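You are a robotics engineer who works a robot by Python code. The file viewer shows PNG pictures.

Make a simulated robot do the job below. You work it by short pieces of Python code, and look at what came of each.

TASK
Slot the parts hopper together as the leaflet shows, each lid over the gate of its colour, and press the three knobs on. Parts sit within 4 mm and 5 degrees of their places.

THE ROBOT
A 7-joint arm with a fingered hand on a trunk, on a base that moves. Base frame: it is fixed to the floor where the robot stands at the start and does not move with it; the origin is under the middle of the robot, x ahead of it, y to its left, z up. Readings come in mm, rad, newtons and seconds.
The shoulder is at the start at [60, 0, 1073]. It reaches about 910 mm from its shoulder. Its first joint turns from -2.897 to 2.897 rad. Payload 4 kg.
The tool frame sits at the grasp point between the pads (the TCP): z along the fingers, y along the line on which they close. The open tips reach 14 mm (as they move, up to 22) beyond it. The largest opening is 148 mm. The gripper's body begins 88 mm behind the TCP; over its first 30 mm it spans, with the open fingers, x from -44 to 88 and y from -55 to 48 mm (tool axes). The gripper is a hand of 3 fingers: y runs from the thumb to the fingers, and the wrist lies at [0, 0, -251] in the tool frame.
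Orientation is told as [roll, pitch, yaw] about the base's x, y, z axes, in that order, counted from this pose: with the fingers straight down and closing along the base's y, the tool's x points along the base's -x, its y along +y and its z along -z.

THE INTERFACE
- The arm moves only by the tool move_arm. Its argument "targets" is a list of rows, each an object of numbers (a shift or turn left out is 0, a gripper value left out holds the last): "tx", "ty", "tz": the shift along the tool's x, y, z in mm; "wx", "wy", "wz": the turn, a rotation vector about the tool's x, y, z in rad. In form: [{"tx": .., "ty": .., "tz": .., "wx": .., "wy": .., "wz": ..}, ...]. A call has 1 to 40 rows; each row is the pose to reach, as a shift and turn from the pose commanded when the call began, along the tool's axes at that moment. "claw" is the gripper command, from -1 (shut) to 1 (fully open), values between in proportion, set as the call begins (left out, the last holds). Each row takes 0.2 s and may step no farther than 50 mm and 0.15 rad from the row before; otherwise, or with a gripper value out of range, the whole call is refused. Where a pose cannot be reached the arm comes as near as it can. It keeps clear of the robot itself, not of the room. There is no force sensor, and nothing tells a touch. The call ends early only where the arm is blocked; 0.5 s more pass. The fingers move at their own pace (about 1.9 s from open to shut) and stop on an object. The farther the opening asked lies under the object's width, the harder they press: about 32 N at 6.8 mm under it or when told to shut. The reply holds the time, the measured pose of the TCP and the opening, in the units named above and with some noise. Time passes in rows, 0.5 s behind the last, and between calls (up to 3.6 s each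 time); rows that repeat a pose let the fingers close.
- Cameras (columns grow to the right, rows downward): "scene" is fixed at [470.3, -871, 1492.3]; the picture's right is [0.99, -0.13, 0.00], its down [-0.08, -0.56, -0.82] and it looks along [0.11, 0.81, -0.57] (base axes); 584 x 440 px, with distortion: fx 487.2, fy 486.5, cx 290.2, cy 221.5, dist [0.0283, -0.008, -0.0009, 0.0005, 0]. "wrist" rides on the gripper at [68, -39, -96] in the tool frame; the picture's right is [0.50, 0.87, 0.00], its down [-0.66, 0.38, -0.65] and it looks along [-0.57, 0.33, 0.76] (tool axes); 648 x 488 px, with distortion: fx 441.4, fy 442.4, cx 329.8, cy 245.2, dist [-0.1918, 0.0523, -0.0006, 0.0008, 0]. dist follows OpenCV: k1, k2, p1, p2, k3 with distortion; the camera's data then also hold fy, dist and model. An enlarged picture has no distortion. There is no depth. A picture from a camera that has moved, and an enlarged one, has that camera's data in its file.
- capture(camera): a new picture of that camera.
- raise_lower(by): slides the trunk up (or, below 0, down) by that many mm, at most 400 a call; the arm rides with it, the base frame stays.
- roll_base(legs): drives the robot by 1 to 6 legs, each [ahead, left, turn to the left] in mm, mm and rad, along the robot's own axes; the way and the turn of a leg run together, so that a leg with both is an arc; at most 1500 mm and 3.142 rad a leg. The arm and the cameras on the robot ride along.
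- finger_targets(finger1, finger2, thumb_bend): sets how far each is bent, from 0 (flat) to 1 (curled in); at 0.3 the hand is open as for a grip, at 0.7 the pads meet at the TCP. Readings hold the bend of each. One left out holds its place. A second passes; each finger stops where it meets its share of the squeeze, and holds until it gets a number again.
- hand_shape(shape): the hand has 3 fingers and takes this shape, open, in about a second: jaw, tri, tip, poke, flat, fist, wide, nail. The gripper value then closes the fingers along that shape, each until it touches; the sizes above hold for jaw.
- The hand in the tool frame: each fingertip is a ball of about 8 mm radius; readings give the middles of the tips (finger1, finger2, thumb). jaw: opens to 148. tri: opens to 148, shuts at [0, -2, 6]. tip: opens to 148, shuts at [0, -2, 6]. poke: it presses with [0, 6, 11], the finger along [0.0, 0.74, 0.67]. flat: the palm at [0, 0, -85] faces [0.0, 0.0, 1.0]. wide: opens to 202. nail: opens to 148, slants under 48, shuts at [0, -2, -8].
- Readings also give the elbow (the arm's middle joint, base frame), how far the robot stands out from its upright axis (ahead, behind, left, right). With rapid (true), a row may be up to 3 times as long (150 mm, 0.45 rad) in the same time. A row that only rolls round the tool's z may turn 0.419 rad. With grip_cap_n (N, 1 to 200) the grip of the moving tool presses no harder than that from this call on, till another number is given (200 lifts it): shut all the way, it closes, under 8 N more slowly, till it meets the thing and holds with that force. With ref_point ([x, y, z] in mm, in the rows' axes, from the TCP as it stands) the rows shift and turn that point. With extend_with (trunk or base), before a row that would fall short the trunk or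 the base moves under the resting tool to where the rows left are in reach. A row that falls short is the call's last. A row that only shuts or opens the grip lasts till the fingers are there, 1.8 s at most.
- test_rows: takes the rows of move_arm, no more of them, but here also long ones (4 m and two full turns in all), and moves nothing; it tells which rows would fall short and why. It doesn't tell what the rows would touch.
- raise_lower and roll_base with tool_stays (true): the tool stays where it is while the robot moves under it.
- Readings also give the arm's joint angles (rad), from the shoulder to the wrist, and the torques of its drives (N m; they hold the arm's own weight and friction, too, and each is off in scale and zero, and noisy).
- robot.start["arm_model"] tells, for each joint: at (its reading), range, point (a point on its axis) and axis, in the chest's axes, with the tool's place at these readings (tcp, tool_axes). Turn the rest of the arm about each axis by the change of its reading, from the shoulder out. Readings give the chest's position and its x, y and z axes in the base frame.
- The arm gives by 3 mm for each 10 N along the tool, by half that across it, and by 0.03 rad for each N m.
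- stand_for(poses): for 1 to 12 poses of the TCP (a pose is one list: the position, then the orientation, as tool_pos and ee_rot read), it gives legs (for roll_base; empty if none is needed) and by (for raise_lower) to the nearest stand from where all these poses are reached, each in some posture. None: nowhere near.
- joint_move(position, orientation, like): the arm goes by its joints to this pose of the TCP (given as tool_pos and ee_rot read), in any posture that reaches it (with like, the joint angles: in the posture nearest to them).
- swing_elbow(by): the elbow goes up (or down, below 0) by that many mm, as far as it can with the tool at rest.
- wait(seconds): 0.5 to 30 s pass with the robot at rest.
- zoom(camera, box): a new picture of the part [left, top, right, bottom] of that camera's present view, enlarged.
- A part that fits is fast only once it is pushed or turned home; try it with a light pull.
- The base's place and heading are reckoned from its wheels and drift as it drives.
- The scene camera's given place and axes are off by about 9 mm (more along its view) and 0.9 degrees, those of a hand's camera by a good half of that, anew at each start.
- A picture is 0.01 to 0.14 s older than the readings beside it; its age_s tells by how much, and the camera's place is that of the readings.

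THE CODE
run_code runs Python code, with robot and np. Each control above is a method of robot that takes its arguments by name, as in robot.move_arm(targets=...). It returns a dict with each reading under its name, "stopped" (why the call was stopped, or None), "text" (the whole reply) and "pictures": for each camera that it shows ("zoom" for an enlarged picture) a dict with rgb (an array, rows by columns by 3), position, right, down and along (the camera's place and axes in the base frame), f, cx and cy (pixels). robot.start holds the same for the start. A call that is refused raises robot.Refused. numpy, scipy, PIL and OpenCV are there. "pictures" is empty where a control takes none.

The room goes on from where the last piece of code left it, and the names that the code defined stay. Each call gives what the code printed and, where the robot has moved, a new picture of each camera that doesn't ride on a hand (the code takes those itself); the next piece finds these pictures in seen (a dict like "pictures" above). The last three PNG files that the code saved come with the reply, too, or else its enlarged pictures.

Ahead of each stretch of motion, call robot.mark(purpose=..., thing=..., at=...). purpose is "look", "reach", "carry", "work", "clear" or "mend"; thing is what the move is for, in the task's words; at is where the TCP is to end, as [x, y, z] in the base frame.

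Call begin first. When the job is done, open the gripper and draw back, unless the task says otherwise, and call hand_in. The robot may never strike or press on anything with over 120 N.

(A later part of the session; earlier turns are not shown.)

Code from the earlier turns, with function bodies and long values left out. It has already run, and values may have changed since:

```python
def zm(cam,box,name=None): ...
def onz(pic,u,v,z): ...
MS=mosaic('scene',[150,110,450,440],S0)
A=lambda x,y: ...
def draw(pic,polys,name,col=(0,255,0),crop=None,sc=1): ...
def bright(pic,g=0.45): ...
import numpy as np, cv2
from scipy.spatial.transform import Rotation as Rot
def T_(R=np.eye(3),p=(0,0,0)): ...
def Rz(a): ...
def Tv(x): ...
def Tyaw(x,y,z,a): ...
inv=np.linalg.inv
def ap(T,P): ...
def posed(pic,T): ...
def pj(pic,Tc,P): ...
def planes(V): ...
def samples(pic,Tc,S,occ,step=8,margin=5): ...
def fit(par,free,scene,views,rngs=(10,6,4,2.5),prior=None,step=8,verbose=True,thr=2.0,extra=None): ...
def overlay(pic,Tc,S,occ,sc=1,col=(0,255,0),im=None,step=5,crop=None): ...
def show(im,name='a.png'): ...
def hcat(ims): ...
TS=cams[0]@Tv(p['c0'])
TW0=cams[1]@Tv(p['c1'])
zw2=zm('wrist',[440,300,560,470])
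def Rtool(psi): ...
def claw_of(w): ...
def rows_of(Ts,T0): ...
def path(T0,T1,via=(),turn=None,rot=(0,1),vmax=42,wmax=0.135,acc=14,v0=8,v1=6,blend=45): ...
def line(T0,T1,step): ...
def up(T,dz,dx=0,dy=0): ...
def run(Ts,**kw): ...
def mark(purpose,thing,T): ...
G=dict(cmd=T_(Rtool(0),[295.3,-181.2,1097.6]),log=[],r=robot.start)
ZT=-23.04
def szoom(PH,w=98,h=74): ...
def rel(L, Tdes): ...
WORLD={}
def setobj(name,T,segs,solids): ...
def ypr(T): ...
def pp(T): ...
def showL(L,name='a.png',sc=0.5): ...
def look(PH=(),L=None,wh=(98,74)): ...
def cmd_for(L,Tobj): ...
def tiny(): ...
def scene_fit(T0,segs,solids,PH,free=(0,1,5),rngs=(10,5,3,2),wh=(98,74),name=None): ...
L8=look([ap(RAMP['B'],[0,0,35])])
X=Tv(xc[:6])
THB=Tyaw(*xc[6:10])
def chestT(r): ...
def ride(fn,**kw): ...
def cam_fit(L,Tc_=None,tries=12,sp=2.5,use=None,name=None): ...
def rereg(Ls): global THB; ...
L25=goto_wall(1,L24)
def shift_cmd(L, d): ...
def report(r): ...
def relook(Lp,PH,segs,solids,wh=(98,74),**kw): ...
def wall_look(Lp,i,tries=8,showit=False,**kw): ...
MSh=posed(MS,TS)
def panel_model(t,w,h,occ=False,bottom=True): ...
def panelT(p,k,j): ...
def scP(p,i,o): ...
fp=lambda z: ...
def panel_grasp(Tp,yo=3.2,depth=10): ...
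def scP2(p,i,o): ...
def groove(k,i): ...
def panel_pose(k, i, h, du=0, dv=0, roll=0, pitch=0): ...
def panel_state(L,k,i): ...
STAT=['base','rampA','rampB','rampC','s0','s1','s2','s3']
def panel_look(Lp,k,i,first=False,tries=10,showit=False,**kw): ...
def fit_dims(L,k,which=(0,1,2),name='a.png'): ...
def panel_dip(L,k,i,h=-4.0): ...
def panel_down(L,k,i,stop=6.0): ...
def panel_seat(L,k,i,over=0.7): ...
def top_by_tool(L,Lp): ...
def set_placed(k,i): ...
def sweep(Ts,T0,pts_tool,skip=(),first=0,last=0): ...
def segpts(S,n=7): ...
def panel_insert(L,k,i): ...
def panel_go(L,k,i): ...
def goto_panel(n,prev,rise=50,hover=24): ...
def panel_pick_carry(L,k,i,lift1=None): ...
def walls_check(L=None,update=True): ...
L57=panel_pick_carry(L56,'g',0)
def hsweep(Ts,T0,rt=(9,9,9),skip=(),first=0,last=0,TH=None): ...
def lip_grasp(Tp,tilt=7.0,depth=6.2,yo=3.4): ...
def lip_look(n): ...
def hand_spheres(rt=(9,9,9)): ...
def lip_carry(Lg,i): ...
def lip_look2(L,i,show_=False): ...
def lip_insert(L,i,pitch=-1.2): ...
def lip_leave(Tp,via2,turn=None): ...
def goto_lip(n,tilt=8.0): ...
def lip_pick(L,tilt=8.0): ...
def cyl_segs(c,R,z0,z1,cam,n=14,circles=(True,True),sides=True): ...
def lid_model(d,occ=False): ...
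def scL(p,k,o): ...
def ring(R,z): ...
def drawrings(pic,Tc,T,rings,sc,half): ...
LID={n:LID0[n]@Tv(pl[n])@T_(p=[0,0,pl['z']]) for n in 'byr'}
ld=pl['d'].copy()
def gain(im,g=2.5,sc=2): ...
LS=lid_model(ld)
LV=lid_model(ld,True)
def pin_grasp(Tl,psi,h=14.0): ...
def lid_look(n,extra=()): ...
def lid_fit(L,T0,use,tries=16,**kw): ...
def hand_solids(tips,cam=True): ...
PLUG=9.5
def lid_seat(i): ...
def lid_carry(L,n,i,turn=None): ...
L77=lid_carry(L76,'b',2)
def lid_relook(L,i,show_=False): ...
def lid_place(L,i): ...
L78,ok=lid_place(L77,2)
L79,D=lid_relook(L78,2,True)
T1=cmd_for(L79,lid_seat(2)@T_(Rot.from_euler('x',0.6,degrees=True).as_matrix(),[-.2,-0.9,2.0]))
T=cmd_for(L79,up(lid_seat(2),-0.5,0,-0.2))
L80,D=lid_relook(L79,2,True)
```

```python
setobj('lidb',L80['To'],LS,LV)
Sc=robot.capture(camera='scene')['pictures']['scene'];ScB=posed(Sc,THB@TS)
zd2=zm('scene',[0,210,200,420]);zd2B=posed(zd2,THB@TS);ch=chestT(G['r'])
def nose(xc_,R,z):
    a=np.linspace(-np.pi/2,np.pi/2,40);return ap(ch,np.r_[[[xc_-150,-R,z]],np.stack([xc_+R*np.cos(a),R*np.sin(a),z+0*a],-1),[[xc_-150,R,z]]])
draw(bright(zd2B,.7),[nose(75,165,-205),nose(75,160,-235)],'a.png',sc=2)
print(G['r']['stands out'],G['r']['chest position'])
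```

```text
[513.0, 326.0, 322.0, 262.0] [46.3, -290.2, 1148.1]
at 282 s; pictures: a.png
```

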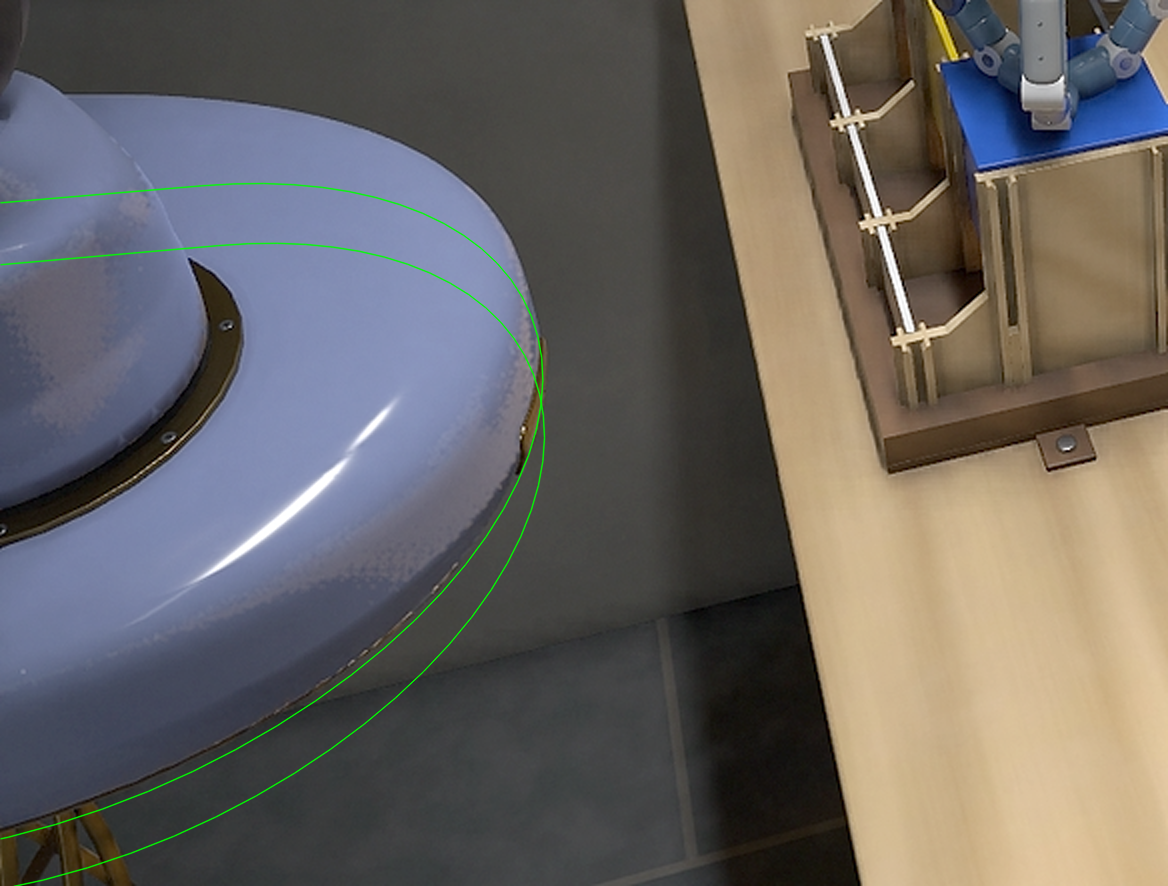

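```python
zk=[szoom([-25,320,-14],36,27),szoom([117,180,-14],36,27),szoom([440,387,-14],36,27)]
# knob frame: origin middle of the bottom; kd: stem radius, cap radius, cap from, cap to (the sides), top
def knob_segs(kd,cam):
    rs,rc,z1,z2=kd[:4];a=np.arctan2(cam[1],cam[0]);d=np.hypot(cam[0],cam[1]);S=[]
    for R,za,zb in ((rs,0.5,z1-1),(rc,z1,z2)):
        b=np.arccos(min(R/d,1))
        for s in (-1,1): S.append([[R*np.cos(a+s*b),R*np.sin(a+s*b),z] for z in (za,zb)])
    def arc(R,z,t0,t1,n):
        t=a+np.linspace(t0,t1,n+1);R=R/np.cos((t1-t0)/n/2)**.66;P=np.stack([R*np.cos(t),R*np.sin(t),z+0*t],-1);return list(np.stack([P[:-1],P[1:]],1))
    S+=arc(rs,kd[5],-1.4,1.4,5)+arc(kd[6],kd[4],np.pi-1.4,np.pi+1.4,5)+arc(kd[7],kd[8],-1.2,1.2,4)
    return np.array(S)
kd=np.array([8.7,10.6,13.5,16.8,17.6,0.2,10.3,10.3,12.6])
def knob_occ(kd): 
    t=np.linspace(0,2*np.pi,17)[:-1]
    return [np.array([[R*np.cos(a),R*np.sin(a),z] for a in t for z in zz]) for R,zz in ((kd[0]-.2,(0,13)),(kd[1]-.5,(13,17.3)))]
KN0=[]
for uv in (A(94,478),A(465,590),A(964,266)): KN0.append(Tyaw(*onz(MSh,*uv,ZT+18)[:2],ZT,0))
print([T[:2,3] for T in KN0])
VK=[(MS,TS),(zk[0],TS),(zk[2],TS),(L8['tiles'][1],L8['Tc']),(zw2,TW0),(L25['tiles'][1],L25['Tc']),(L25['tiles'][2],L25['Tc']),(L57['tiles'][1],L57['Tc'])]
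def scK(p,k,o):
    Ts=[KN0[i]@Tv(p['k%d'%i]) for i in range(3)];Tc=VK[k][1]
    return Tc,np.concatenate([ap(T,knob_segs(p['d'],ap(inv(T),Tc[:3,3]))) for T in Ts]),([planes(ap(T,v)) for T in Ts for v in knob_occ(p['d'])] if o else None)
_samples=samples
def samples(pic,Tc,S,occ,step=8,margin=5): return _samples(pic,Tc,S,occ,step,min(margin,G.get('margin',5)))
G['margin']=2
pn=dict(d=kd,**{'k%d'%i:np.zeros(6) for i in range(3)})
pn=fit(pn,[('d',[0,1,4,8])]+[('k%d'%i,[0,1]) for i in range(3)],scK,[v[0] for v in VK],rngs=(6,4,2.5),step=3,prior={'d':(kd,0.5)})
KN=[KN0[i]@Tv(pn['k%d'%i]) for i in range(3)];kd=pn['d'].copy();print(kd,[T[:2,3] for T in KN],[ap(THB,T[:3,3]) for T in KN])
def kcrop(k,i,sc,half=110):
    im=overlay(VK[k][0],*scK(pn,k,1),sc=sc,step=7);c=(pj(VK[k][0],VK[k][1],ap(KN[i],[0,0,9]))*sc).astype(int);return np.pad(im,((half,half),(half,half),(0,0)))[c[1]:c[1]+2*half,c[0]:c[0]+2*half]
show(hcat([kcrop(0,0,3),kcrop(0,1,3),kcrop(1,0,1),kcrop(2,2,1),kcrop(3,1,1.5),kcrop(4,2,4)]),'a.png')
```

```text
[array([-17.13, 320.79]), array([117.67, 179.31]), array([439.77, 387.75])]
fit: ['136/149 in, med 0.33', '132/158 in, med 0.40', '112/137 in, med 0.31', '81/115 in, med 0.49', '52/56 in, med 0.35', '10/11 in, med 0.55', '0/0 in, med 0.00', '62/69 in, med 0.36']
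[ 8.87 10.85 13.5  16.8  18.62  0.2  10.3  10.3  12.22] [array([-17.02, 321.35]), array([117.34, 179.37]), array([439.09, 385.96])] [array([383.4 , 272.91, 801.68]), array([541.23, 157.59, 801.68]), array([820.29, 418.99, 801.68])]
at 282 s; pictures: a.png
```

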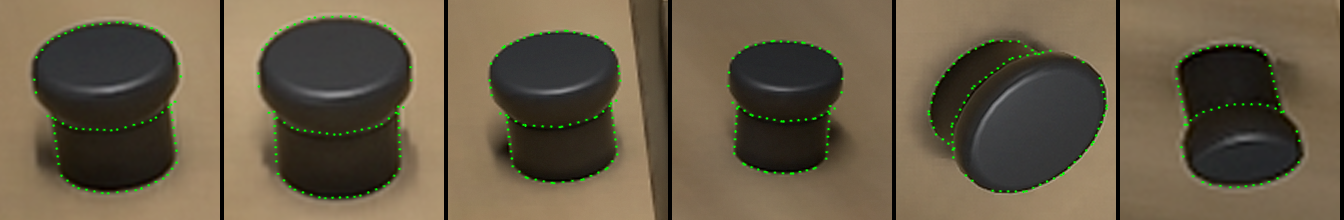

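```python
G['margin']=5
STAND=Tyaw(150,40,G['r']['chest position'][2],0.35);M_=chestT(G['r'])@inv(STAND)
def tilted(P,psi,az,tilt):  # tool at P (hopper frame), wrist leaning toward azimuth az by tilt
    ax=np.array([-np.sin(az),np.cos(az),0]);return T_(Rot.from_rotvec(ax*np.radians(tilt)).as_matrix()@Rtool(psi),P)
PS150=np.radians(-150)
sh=ap(inv(THB),ap(STAND,[60,0,0]));az2=np.arctan2(*(sh-KN[2][:3,3])[1::-1]);print(sh,np.degrees(az2))
poses={'yellow':pin_grasp(LID['y'],PS150,0),'y seat':pin_grasp(lid_seat(1),PS150,0),'red':pin_grasp(LID['r'],PS150,0),'r seat':pin_grasp(lid_seat(0),PS150,0),'k0':pin_grasp(KN[0],PS150,21),'k1':pin_grasp(KN[1],PS150,21)}
for t in (10,13,16): poses['k2 %d'%t]=tilted(ap(KN[2],[0,0,21]),PS150,az2,t)
for n,T in poses.items():
    Tb=M_@THB@T;Ts=[up(G['cmd'],60),T_(Tb[:3,:3],[Tb[0,3],Tb[1,3],1010]),Tb] if n[:2]!='k2' else [up(G['cmd'],60),up(Tb,60),Tb]
    w=ap(THB@T,[0,0,-251]);print(n,round(np.linalg.norm(w-ap(STAND,[60,0,0]))),robot.test_rows(targets=rows_of(Ts,G['cmd']))['text'].split('fingertips')[0][:330])
tiny()
```

```text
[-229.56  144.55  322.53] -160.14797067162215
yellow 547 every row is in reach

y seat 295 every row is in reach

red 575 every row is in reach

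r seat 264 every row is in reach

k0 286 every row is in reach

k1 356 every row is in reach

k2 10 672 would fall short: row 3 (row 3: the arm is stretched; short by 40.0 mm and 0.0 rad; no clear posture reaches the last pose from here; it does with the base 100.0 mm ahead and 0.0 to the left; it does with the tool turned by [0.087, -0.244, 0.017] rad about the base axes; with extend_with the robot looks for a place from which th
k2 13 659 every row is in reach

k2 16 647 every row is in reach
at 282 s; pictures: scene
```

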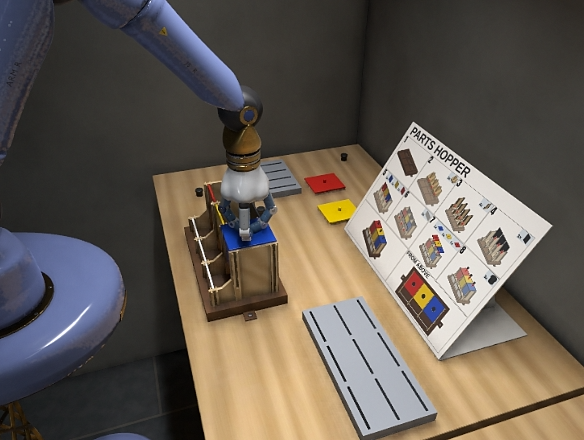

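```python
mark('clear','blue lid',up(G['cmd'],45));r=run([up(G['cmd'],0.8)],claw=claw_of(18));print(r['fingertips'])
c=G['cmd'][:3,3];Tw=T_(Rtool(np.radians(-150+10.4-20+8)),[575,-205,1000])
Ts=path(G['cmd'],Tw,via=[c+[0,0,50]],rot=(.3,1),v0=4,v1=8,blend=25)
mark('reach','yellow lid',THB@pin_grasp(LID['y'],PS150,0));r=run(Ts)
T=scene_fit(WORLD['lidb']['T'],LS,LV,[lid_seat(2)[:3,3]],free=(0,1,5),rngs=(4,2)) if WORLD.pop('lidb0',1) else None
h0=np.arctan2(G['r']['chest axes'][0][1],G['r']['chest axes'][0][0]);d=Rz(-h0)[:2,:2]@(np.array([150,40])-np.array(G['r']['chest position'][:2]));print(h0,d)
r=ride(robot.roll_base,legs=[[float(d[0]),float(d[1]),0],[0,0,float(0.35-h0)]]);print(r['stands out'])
L81=look();cam_fit(L81,tries=20,sp=4,name='a.png')
```

```text
t 283.4 tcp [ 496.9 -124.3  949.5] m-c [-0.19 -1.47 -0.86] grip 21.2 chest 1148.0 tq2,4 -13.21 -4.35
[[16.2, 8.3, -7.7], [-14.6, 8.4, -8.8], [0.5, -20.1, -9.2]]
t 285.3 tcp [ 575.1 -205.5  998.5] m-c [ 0.1 -0.5 -1.5] grip 18.1 chest 1148.0 tq2,4 -15.12 -5.61
fit: ['117/123 in, med 0.10']
scene fit [ 21.98 -86.22 125.63] rpy [ 0.11 -0.03  0.05] moved [0.13 0.25 0.  ]
0.002399995392015925 [104.39 329.95]
t 288.8 tcp [617.  301.4 999.3] m-c [ 0.17 -0.07  0.3 ] grip 18.1 chest 1147.0 tq2,4 -14.95 -5.61
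robot [154.9, 42.2, 0.352] chest [150.1, 39.1, 1147.0] [-583.0, 7.0]
[598.0, 350.0, 322.0, 286.0]
cam fit scores [477, 477, 471, 471, 470, 470, 470, 470] of 572 corr [ 0.27  1.89 -1.09] [-0.03 -0.28  0.14] sd [0.21 0.2  0.09]
at 289 s; pictures: scene, a.png
```

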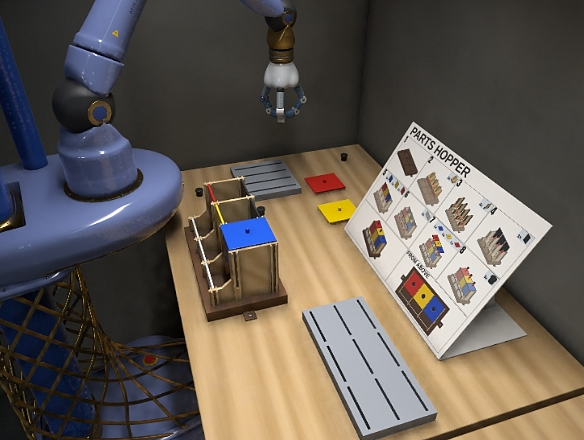

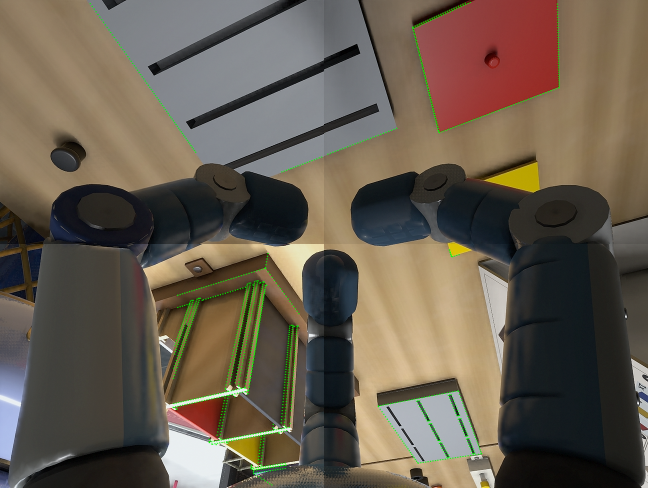

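```python
rereg([L81]);setobj('lidb',T,LS,LV);STAT=STAT+['lidb']
_hs2=hand_spheres
def hand_spheres(rt=(9,9,9)):
    if G['r']['shape']!='nail': return _hs2(rt)
    C,R=_hs2(rt);C=list(C[57:]);R=list(R[57:])
    for r_,az in zip(rt,np.radians([30,150,270])):
        e=np.array([np.cos(az),np.sin(az),0]);z=np.array([0,0,1.])
        J=[(e*r_-z*8.5,9.3),(e*(r_+17)-z*8,9.),(e*(56+.5*(r_-16))-z*38,10.),(e*42-z*88,11.),(e*42-z*103,15.)]
        for (a,ra),(b,rb) in zip(J[:-1],J[1:]):
            for t in np.linspace(0,1,6): C.append(a+(b-a)*t);R.append(ra+(rb-ra)*t)
    return np.array(C),np.array(R)
NAME={'b':'blue lid','y':'yellow lid','r':'red lid'}
def goto_lid(n,via):
    Tg=THB@pin_grasp(LID[n],PS150,0);Tp=up(Tg,27)
    Ts=path(G['cmd'],Tp,via=list(via)+[Tp[:3,3]+[0,0,45]],rot=(.1,.8),v0=6,v1=4,blend=40)
    assert hsweep(Ts,G['cmd'],rt=(17.5,)*3,first=35)>8
    mark('reach',NAME[n],Tg);run(Ts)
    L=look([LID[n][:3,3]]);cam_fit(L,tries=14,sp=1.5);WORLD.pop('lid'+n)
    T=scene_fit(LID[n],LS,LV,[LID[n][:3,3]],free=(0,1,5),rngs=(4,2))
    assert np.linalg.norm(T[:3,3]-LID[n][:3,3])<1.0
    lid_fit(L,LID[n],list(WORLD),free_obj=(0,1,5),tries=5,Tc0=L['Tc']);return L
L82=goto_lid('y',[]);print(hsweep([THB@pin_grasp(LID['y'],PS150,0)],G['cmd'],rt=(17.5,)*3))
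```

```text
THB [460.92 -40.4  823.67] 10.83
   hand clearance [('lidy', 19.2), ('leaflet', 24.2), ('lidr', 70.7)]
t 291.2 tcp [742.7 133.2 838.1] m-c [-0.79 -1.5   1.75] grip 18.1 chest 1147.0 tq2,4 -19.37 -4.8
cam fit scores [172, 172, 164, 160, 160, 157, 143, 143] of 203 corr [-0.2  -1.33 -1.05] [ 0.01 -0.05 -0.2 ] sd [0.18 0.2  0.16]
fit: ['78/82 in, med 0.12']
scene fit [310.47 118.88 -14.32] rpy [0.   0.   1.48] moved [0.02 0.   0.  ]
 fit  [158, 158, 152, 142, 139] obj in ['68/97', '99/100', '12/15', '3/3', '78/78'] | [310.47 118.96 -14.32] rpy [0.   0.   1.65]
   in tool [ 0.47 -1.99 29.12] rpy [  -0.31    0.16 -151.78] [ 16.2   8.3  -7.7 -14.1   9.5  -8.1   0.3 -17.4  -7.7]
   hand clearance [('leaflet', 19.5), ('lidr', 55.3), ('rackW', 76.1)]
19.475540134805243
at 291 s; pictures: scene, a.png
```

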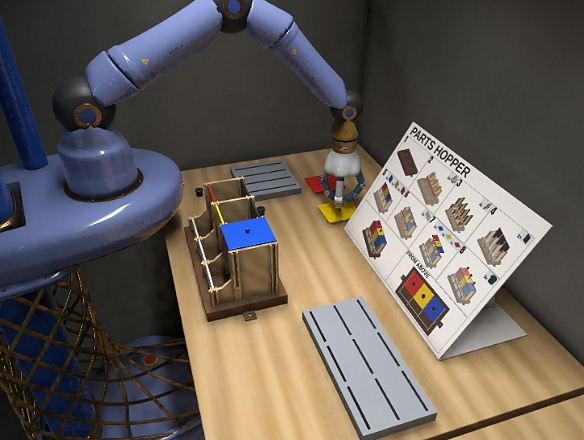

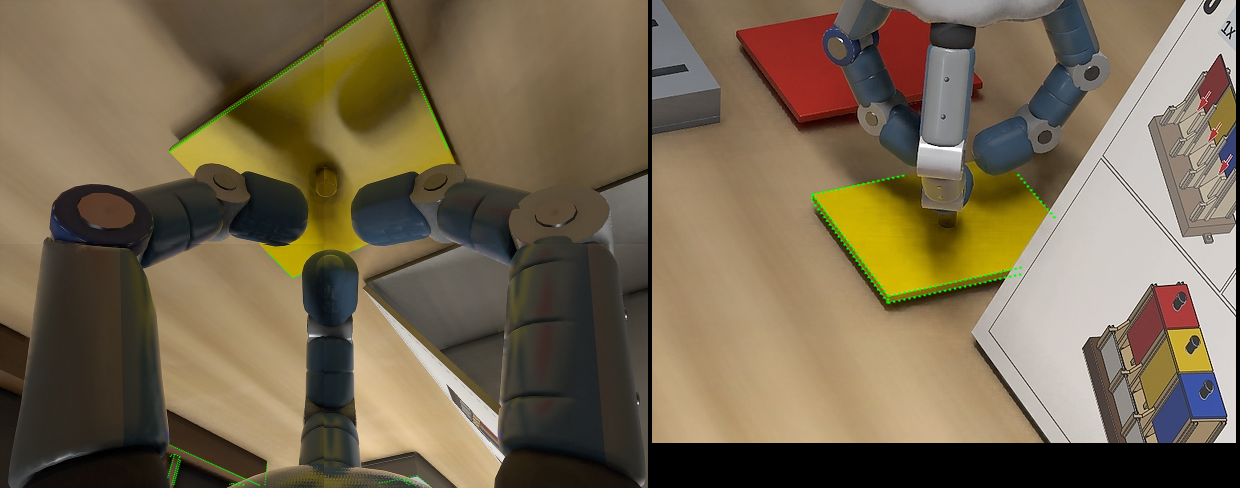

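```python
import inspect
rereg([L81,L82])
L=L82
TgH=pin_grasp(L['To'],PS150,-1.7)@T_(p=[0,0.5,0]); Tg=rel(L,TgH)
print(pp(inv(G['cmd'])@Tg))
Ts=path(G['cmd'],Tg,vmax=10,acc=3,v0=5,v1=2)
print(len(Ts),robot.test_rows(targets=rows_of(Ts,G['cmd']))['text'][:200])
mark('reach','yellow lid',Tg)
r=run(Ts)
L83=look([L['To'][:3,3]]);lid_fit(L83,L['To'],list(WORLD),free_obj=(0,1,5),tries=6)
showL(L83)
```

```text
THB [460.44 -40.47 822.93] 10.81
[ 0.48 -1.5  30.82] rpy [ 0.35  0.   -0.13]
5 every row is in reach
fingertips at the last pose, as now bent (base frame): [[760.0, 138.0, 815.0], [738.0, 118.0, 815.0], [732.0, 147.0, 815.0]]
t 292.4 tcp [743.5 133.6 810.1] m-c [ 0.63 -2.55  4.57] grip 18.3 chest 1147.1 tq2,4 -16.33 -3.94
 fit  [104, 102, 102, 101, 101, obj in ['65/68', '63/63', '33/33', '23/23', '67/71'] | [310.42 118.86 -14.32] rpy [0.   0.   1.46]
   in tool [ 0.28 -1.42 -0.79] rpy [  -0.32    0.29 -151.67] [ 13.7   7.8  -8.1 -14.1   9.5  -8.1   0.1 -18.   -9.1]
at 292 s; pictures: scene, a.png
```

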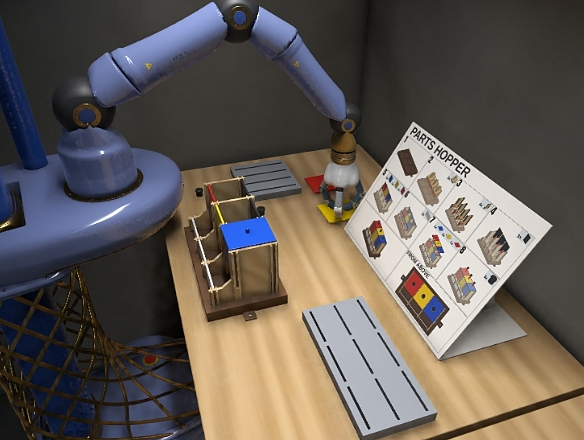

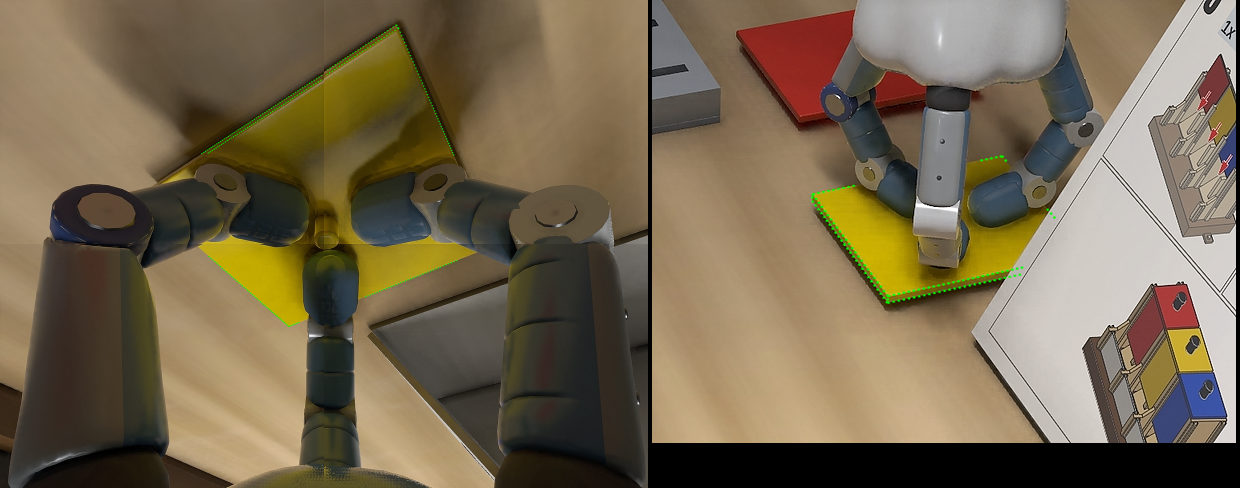

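```python
mark('reach','yellow lid',G['cmd'])
r=run([G['cmd']],claw=-1,grip_cap_n=8)
c=G['cmd'].copy()
mark('carry','yellow lid',up(c,16))
r=run([c,up(c,.8)]+line(up(c,.8),up(c,16),4.5))
T0=up(L83['To'],12)
L84=look([T0[:3,3]]);lid_fit(L84,inv(THB)@L84['Tr']@X@inv(L83['Tc'])@L83['To'],list(WORLD),tries=16)
showL(L84)
```

```text
t 293.1 tcp [744.9 133.  809.3] m-c [ 2.03 -3.15  3.77] grip 6.1 chest 1147.0 tq2,4 -16.26 -3.39
t 294.7 tcp [742.7 132.9 824. ] m-c [-0.17 -3.25  2.47] grip 5.1 chest 1147.0 tq2,4 -19.08 -5.24
 fit  [170, 170, 170, 170, 170, obj in ['64/78', '97/97', '29/29', '19/19', '77/79'] | [310.37 119.09  -0.17] rpy [-0.49 -0.38  1.75]
   in tool [ 0.14 -0.74 -1.22] rpy [   0.38   -0.1  -151.94] [  7.7   5.2  -8.6  -7.6   4.8  -9.    1.  -10.3  -9.2]
at 295 s; pictures: scene, a.png
```

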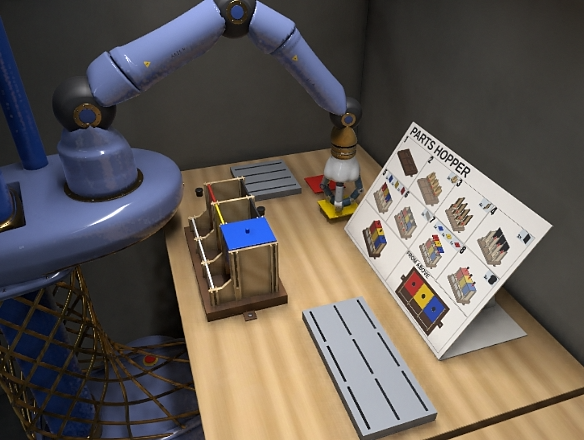

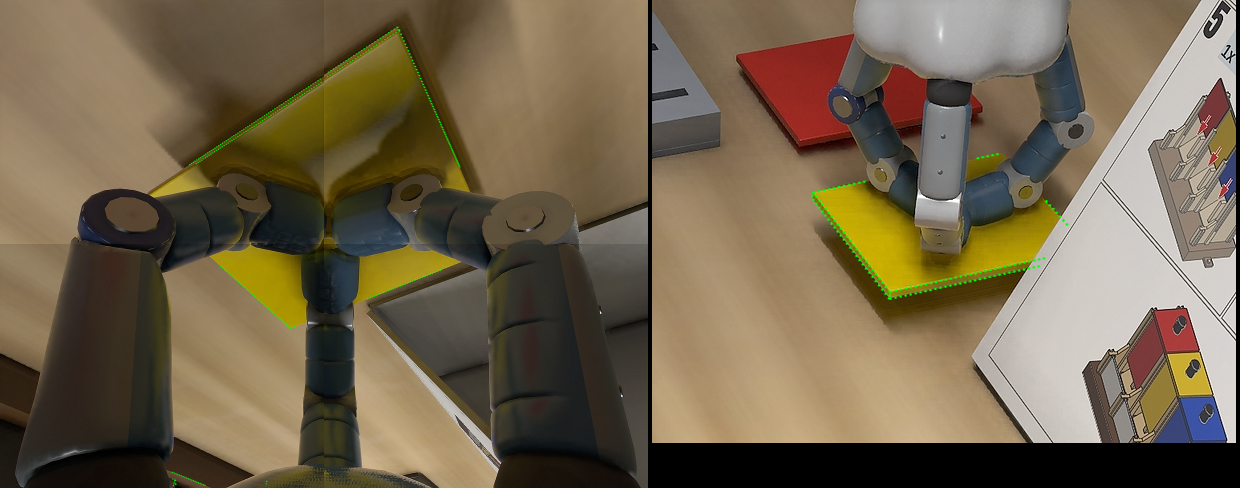

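```python
print(pp(lid_seat(0)),pp(lid_seat(1)),pp(lid_seat(2)),ld,PLUG)
L85=lid_carry(L84,'y',1)
showL(L85)
```

```text
[ 21.95  86.08 125.31] rpy [0. 0. 0.] [ 22.13  -0.   125.31] rpy [0. 0. 0.] [ 22.13 -86.19 125.31] rpy [0. 0. 0.] [91.66 82.61  3.47] 9.5
   clearance [('lidb', 16.4), ('s2', 20.3), ('leaflet', 20.4)]
   hand clearance [('lidb', 14.8), ('s2', 15.4), ('pb1', 15.8)]
t 298.7 tcp [483.8 -37.3 963.3] m-c [-0.55 -0.08  1.86] grip 5.0 chest 1147.0 tq2,4 -7.9 -4.62
 fit  [197, 197, 196, 196, 196, obj in ['75/78', '97/97', '28/28', '20/20', '107/120'] | [ 23.15  -1.27 139.84] rpy [-0.57  0.4   0.49]
   in tool [-0.05 -0.6  -0.95] rpy [   0.8     0.05 -152.09] [  7.7   5.2  -8.6  -7.6   4.6  -9.3   1.  -10.3  -9.2]
   to seat [ 1.02 -1.27 14.54] rpy [-0.57  0.4   0.49]
at 299 s; pictures: scene, a.png
```

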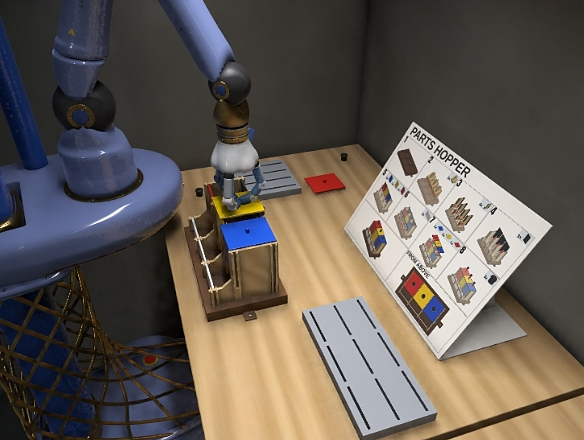

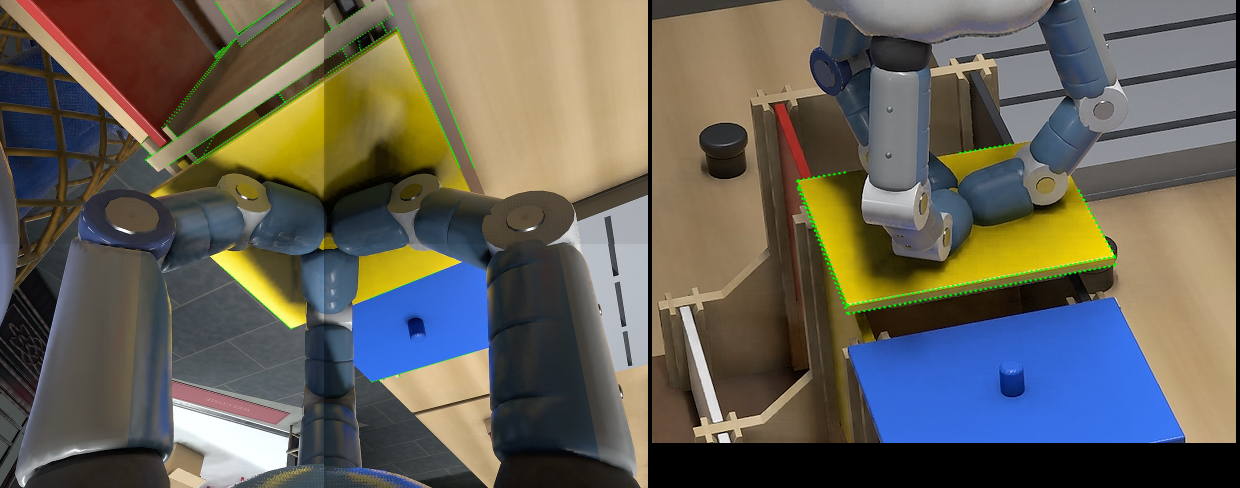

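```python
mark('carry','yellow lid',cmd_for(L85,lid_seat(1)))
L86,ok=lid_place(L85,1);print(ok)
```

```text
t 299.5 tcp [481.8 -36.6 958.1] m-c [-1.28 -0.5   2.89] grip 5.0 chest 1147.0 tq2,4 -8.52 -4.4
 fit  [180, 180, 180, 180, 139, obj in ['76/79', '66/67', '29/29', '20/20', '99/121'] | [ 21.25  -0.74 133.31] rpy [ 0.38  0.04 -1.07]
   in tool [-0.13 -0.71 -0.94] rpy [   0.77   -0.08 -151.08]
   to seat [-0.89 -0.74  8.  ] rpy [ 0.38  0.04 -1.07]
t 300.1 tcp [482.5 -34.1 956.4] m-c [-1.32  1.1   1.59] grip 5.0 chest 1147.0 tq2,4 -8.61 -4.47
 fit  [182, 167, 167, 164, 164, obj in ['76/79', '66/67', '29/29', '20/20', '109/120'] | [ 22.91   1.   133.06] rpy [-0.25 -0.28 -0.1 ]
   in tool [-0.17 -0.7  -0.89] rpy [   0.81   -0.07 -151.03]
   to seat [0.77 1.   7.76] rpy [-0.25 -0.28 -0.1 ]
t 301.0 tcp [483.3 -35.9 952.4] m-c [-0.    0.32  2.14] grip 5.6 chest 1147.0 tq2,4 -8.74 -4.23
 fit  [174, 173, 173, 172, 172, obj in ['67/75', '65/65', '29/29', '19/19', '84/124'] | [ 22.26  -0.4  127.92] rpy [0.84 0.5  0.64]
   in tool [-0.16 -0.64 -1.03] rpy [  -0.26    0.73 -151.77]
   to seat [ 0.13 -0.4   2.62] rpy [0.84 0.5  0.64]
t 301.7 tcp [481.8 -35.3 949.6] m-c [-1.5   0.92  2.66] grip 6.0 chest 1147.0 tq2,4 -8.64 -3.65
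 fit  [166, 166, 166, 166, 166, obj in ['74/77', '65/66', '29/29', '19/19', '81/89'] | [ 22.26  -0.23 125.61] rpy [0.11 0.05 0.57]
   in tool [-0.17 -0.67 -1.17] rpy [   0.45    0.28 -151.67]
   to seat [ 0.13 -0.22  0.3 ] rpy [0.11 0.05 0.57]
True
at 302 s; pictures: scene, a.png
```

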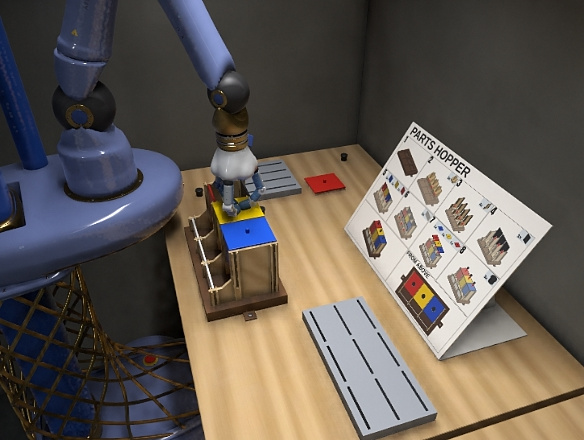

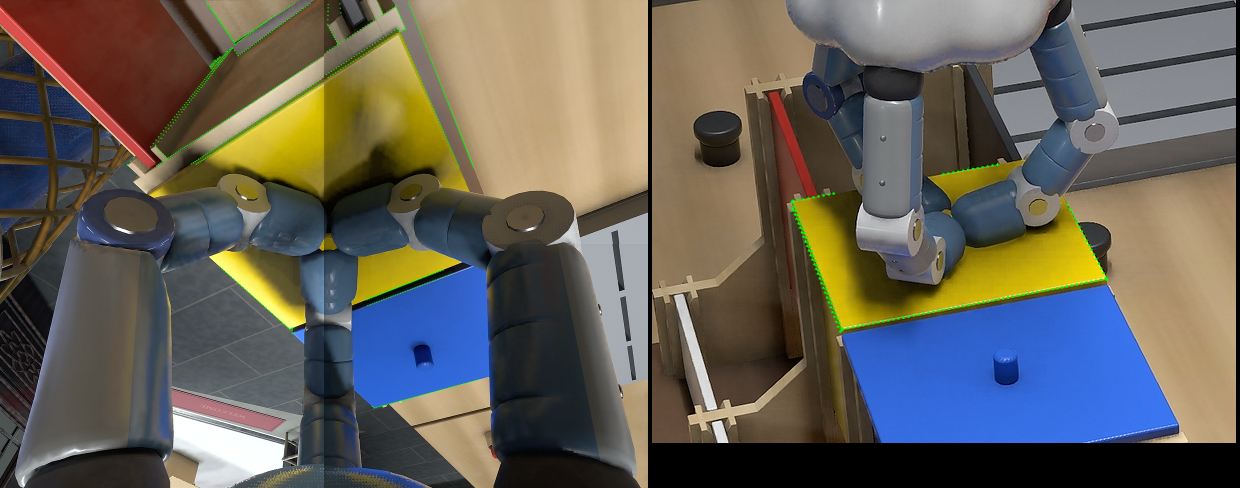

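```python
rereg([L81,L82,L85,L86])
mark('clear','yellow lid',up(G['cmd'],45))
run([up(G['cmd'],0.8)],claw=claw_of(18))
setobj('lidy',L86['To'],LS,LV)
if 'lidy' not in STAT: STAT.append('lidy')
c=G['cmd'][:3,3]
Tg=THB@pin_grasp(LID['r'],PS150,0)
d=Tg[:2,3]-c[:2];d/=np.linalg.norm(d)
via=[[c[0],c[1],c[2]+45],[c[0]+d[0]*150,c[1]+d[1]*150,c[2]+45]]
Tp=up(Tg,27)
Ts=path(G['cmd'],Tp,via=list(via)+[Tp[:3,3]+[0,0,45]],rot=(.1,.8),v0=6,v1=4,blend=40)
print(len(Ts),robot.test_rows(targets=rows_of(Ts,G['cmd']))['text'][:300])
print(hsweep(Ts,G['cmd'],rt=(17.5,)*3,first=35))
L87=goto_lid('r',via)
showL(L87)
```

```text
THB [460.31 -40.16 823.23] 10.78
t 303.2 tcp [483.1 -36.5 949.2] m-c [-0.2  -0.28  1.46] grip 19.4 chest 1147.0 tq2,4 -7.99 -3.47
15 every row is in reach
fingertips at the last pose, as now bent (base frame): [[748.0, 281.0, 846.0], [727.0, 263.0, 846.0], [721.0, 291.0, 845.0]]
   hand clearance [('lidr', 19.2), ('lidy', 25.0), ('s2', 38.3)]
19.21296457970164
   hand clearance [('lidr', 19.2), ('lidy', 25.0), ('s2', 38.3)]
t 306.8 tcp [732.4 278.6 837.5] m-c [ 0.65 -0.85  1.59] grip 18.0 chest 1147.0 tq2,4 -20.48 -5.6
cam fit scores [146, 146, 140, 139, 139, 117, 114, 110] of 160 corr [ 1.3  -1.29  1.62] [-0.01 -0.15 -0.12] sd [0.43 0.19 0.15]
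fit: ['94/94 in, med 0.14']
scene fit [326.43 263.35 -14.32] rpy [0.   0.   0.85] moved [-0.02  0.16  0.  ]
 fit  [176, 176, 171, 171, 151] obj in ['86/86', '98/101', '16/16', '2/2', '94/94'] | [326.44 263.41 -14.32] rpy [0.   0.   0.96]
   in tool [-0.13 -1.62 27.94] rpy [  -0.29    0.36 -151.16] [ 15.3   8.7  -8.1 -14.3   8.8  -7.5   0.4 -18.7  -8.1]
at 307 s; pictures: scene, a.png
```

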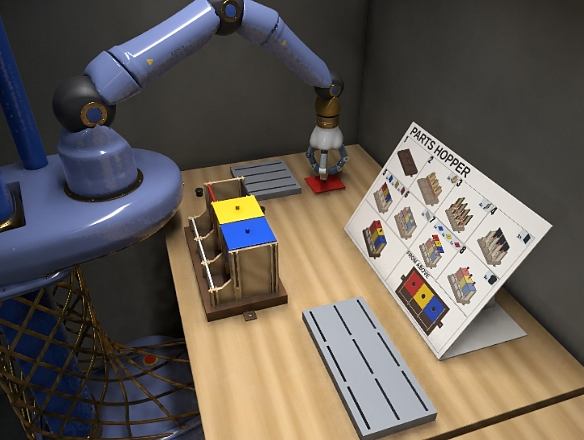

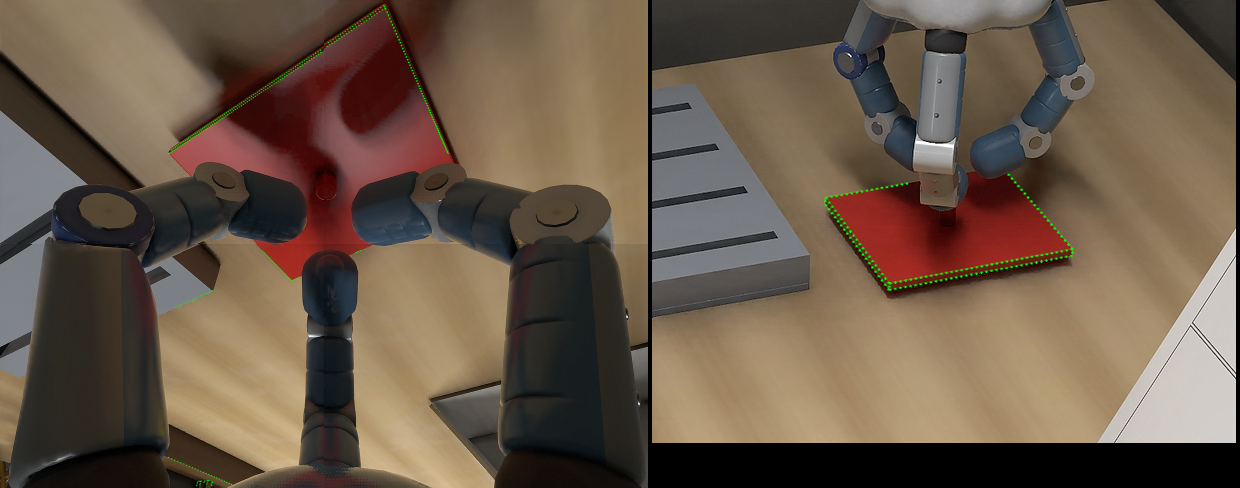

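```python
L=L87
TgH=pin_grasp(L['To'],PS150,-1.2)@T_(p=[0,0.5,0]); Tg=rel(L,TgH)
print(pp(inv(G['cmd'])@Tg))
Ts=path(G['cmd'],Tg,vmax=10,acc=3,v0=5,v1=2)
mark('reach','red lid',Tg)
r=run(Ts)
L88=look([L['To'][:3,3]]);lid_fit(L88,L['To'],list(WORLD),free_obj=(0,1,5),tries=6)
showL(L88)
```

```text
[-0.13 -1.13 29.14] rpy [ 0.43 -0.17 -0.2 ]
t 308.1 tcp [732.  279.2 809.1] m-c [ 1.09 -1.02  2.33] grip 18.6 chest 1147.1 tq2,4 -16.97 -3.7
 fit  [126, 126, 125, 117, 116, obj in ['33/63', '58/63', '30/32', '25/25', '85/87'] | [326.37 263.29 -14.32] rpy [0.   0.   0.83]
   in tool [ 0.14 -0.41  0.01] rpy [  -0.33    0.44 -151.04] [ 15.3   8.7  -8.1 -14.5   7.8  -8.5  -1.2 -16.8  -7.8]
at 308 s; pictures: scene, a.png
```

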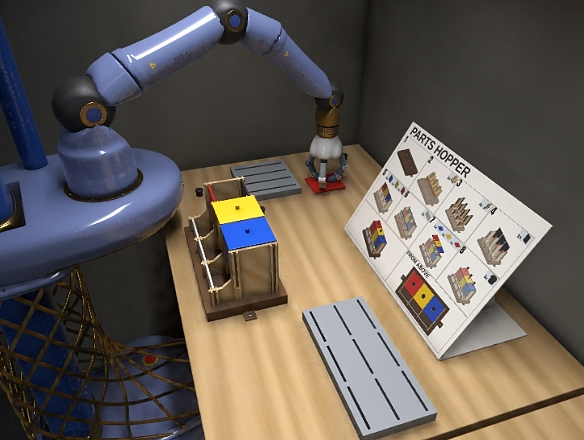

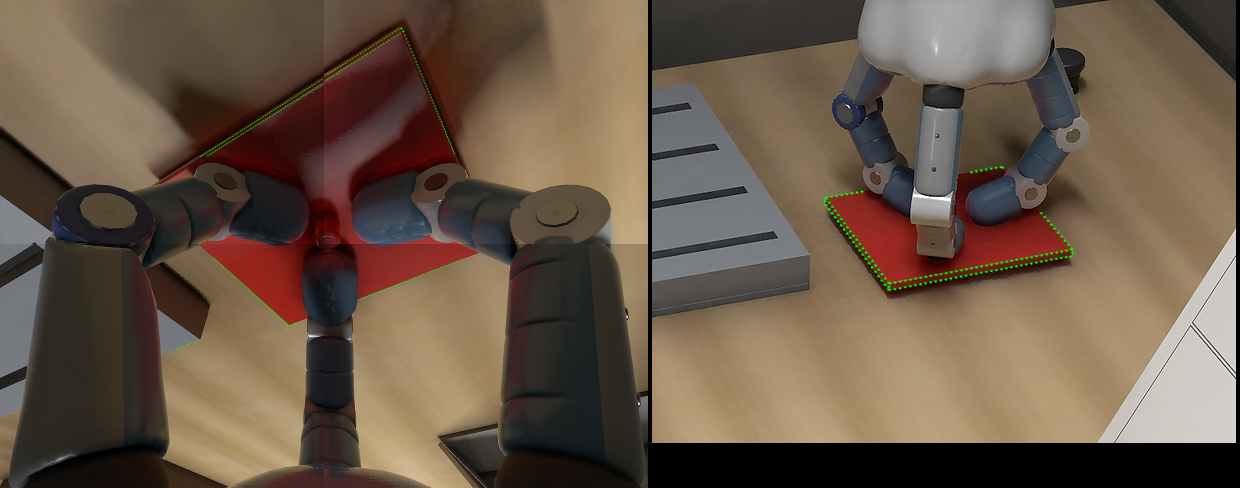

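```python
r=run([up(G['cmd'],-0.5)],claw=-1,grip_cap_n=8)
c=G['cmd'].copy()
mark('carry','red lid',up(c,16))
r=run([c,up(c,.8)]+line(up(c,.8),up(c,16),4.5))
T0=up(L88['To'],12)
L89=look([T0[:3,3]]);lid_fit(L89,inv(THB)@L89['Tr']@X@inv(L88['Tc'])@L88['To'],list(WORLD),tries=16)
showL(L89)
```

```text
t 308.8 tcp [732.  278.5 809. ] m-c [ 1.09 -1.72  2.73] grip 5.5 chest 1147.0 tq2,4 -16.93 -3.46
t 310.4 tcp [731.9 278.4 823.1] m-c [ 0.99 -1.82  0.83] grip 5.5 chest 1147.0 tq2,4 -19.86 -5.78
 fit  [148, 148, 148, 148, 148, obj in ['50/83', '50/68', '28/28', '20/20', '82/85'] | [326.56 263.    -0.14] rpy [-0.72  0.45  0.35]
   in tool [ 0.7  -0.47 -1.12] rpy [   0.66    0.15 -150.81] [  8.8   4.8  -8.6  -6.9   4.5  -9.    0.  -10.   -9.5]
at 310 s; pictures: scene, a.png
```

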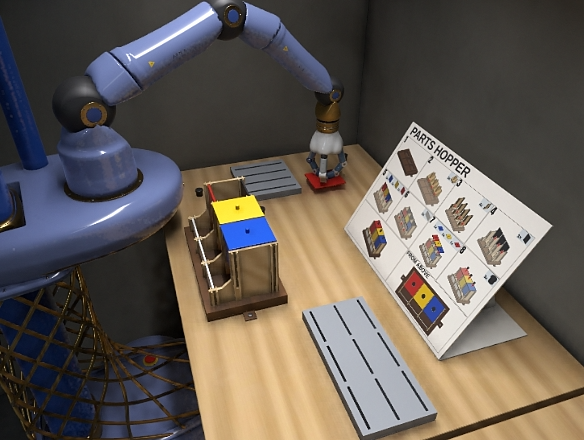

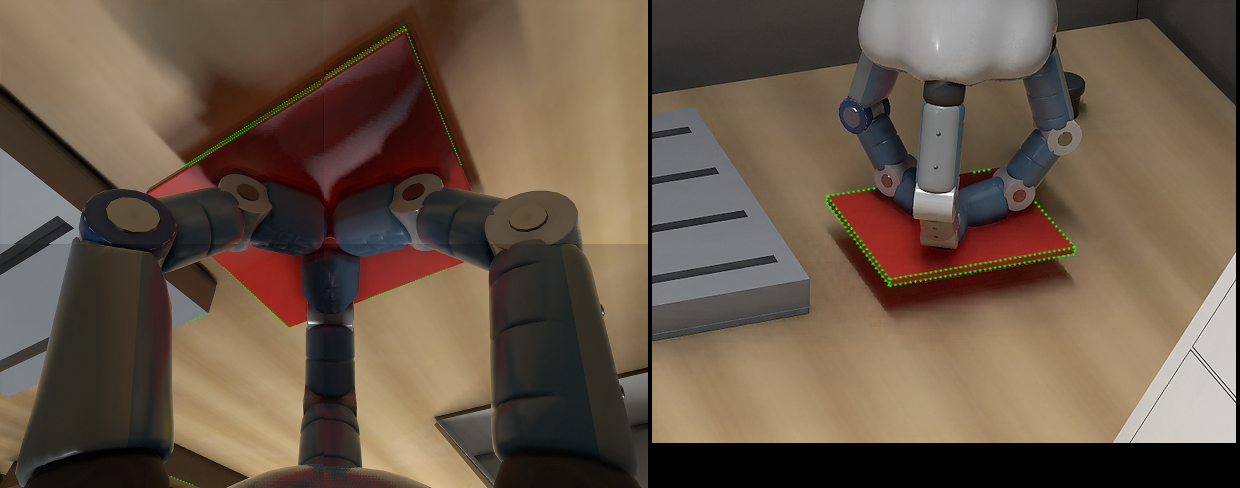

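```python
L90=lid_carry(L89,'r',0)
showL(L90)
```

```text
clearance [('lidy', 15.1), ('s1', 18.9), ('pg1', 19.2)]
   hand clearance [('lidy', 11.9), ('s1', 13.4), ('pb0', 14.4)]
t 314.7 tcp [466.7  45.5 959.1] m-c [-1.07 -0.14 -0.91] grip 5.9 chest 1147.0 tq2,4 -7.13 -4.37
 fit  [180, 180, 180, 179, 179, obj in ['76/78', '66/67', '27/28', '0/21', '102/107'] | [ 22.72  81.95 137.39] rpy [-0.5  -0.11  2.11]
   in tool [ 0.32  0.16 -1.11] rpy [   1.23    0.19 -152.26] [  8.8   4.8  -8.6  -6.9   4.3  -8.3   0.  -10.   -9.5]
   to seat [ 0.76 -4.13 12.08] rpy [-0.5  -0.11  2.11]
at 315 s; pictures: scene, a.png
```

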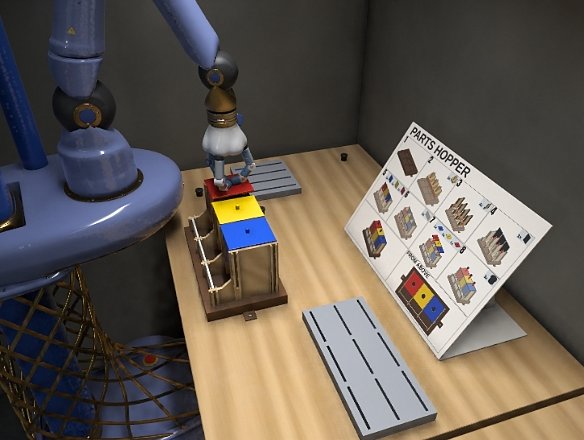

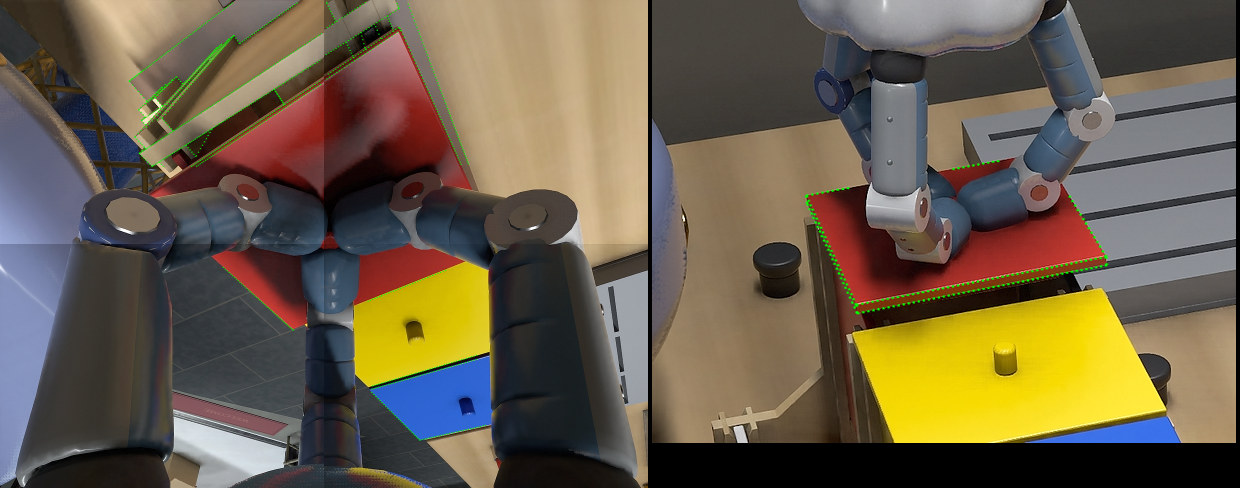

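```python
mark('carry','red lid',cmd_for(L90,lid_seat(0)))
T=cmd_for(L90,up(lid_seat(0),8.5));T1=cmd_for(L90,up(lid_seat(0),11))
run(line(G['cmd'],T1,2.4)+[T]);L91,D=lid_relook(L90,0,True)
```

```text
t 315.6 tcp [465.5  50.  957.6] m-c [-0.73  0.41  1.15] grip 5.8 chest 1147.0 tq2,4 -7.26 -3.77
 fit  [190, 190, 189, 176, 166, obj in ['76/78', '96/98', '27/28', '0/21', '101/110'] | [ 22.84  86.86 133.77] rpy [-0.26 -0.33  0.01]
   in tool [ 0.36  0.16 -1.23] rpy [   1.16    0.01 -152.24]
   to seat [0.89 0.78 8.46] rpy [-0.26 -0.33  0.01]
at 316 s; pictures: scene, a.png
```

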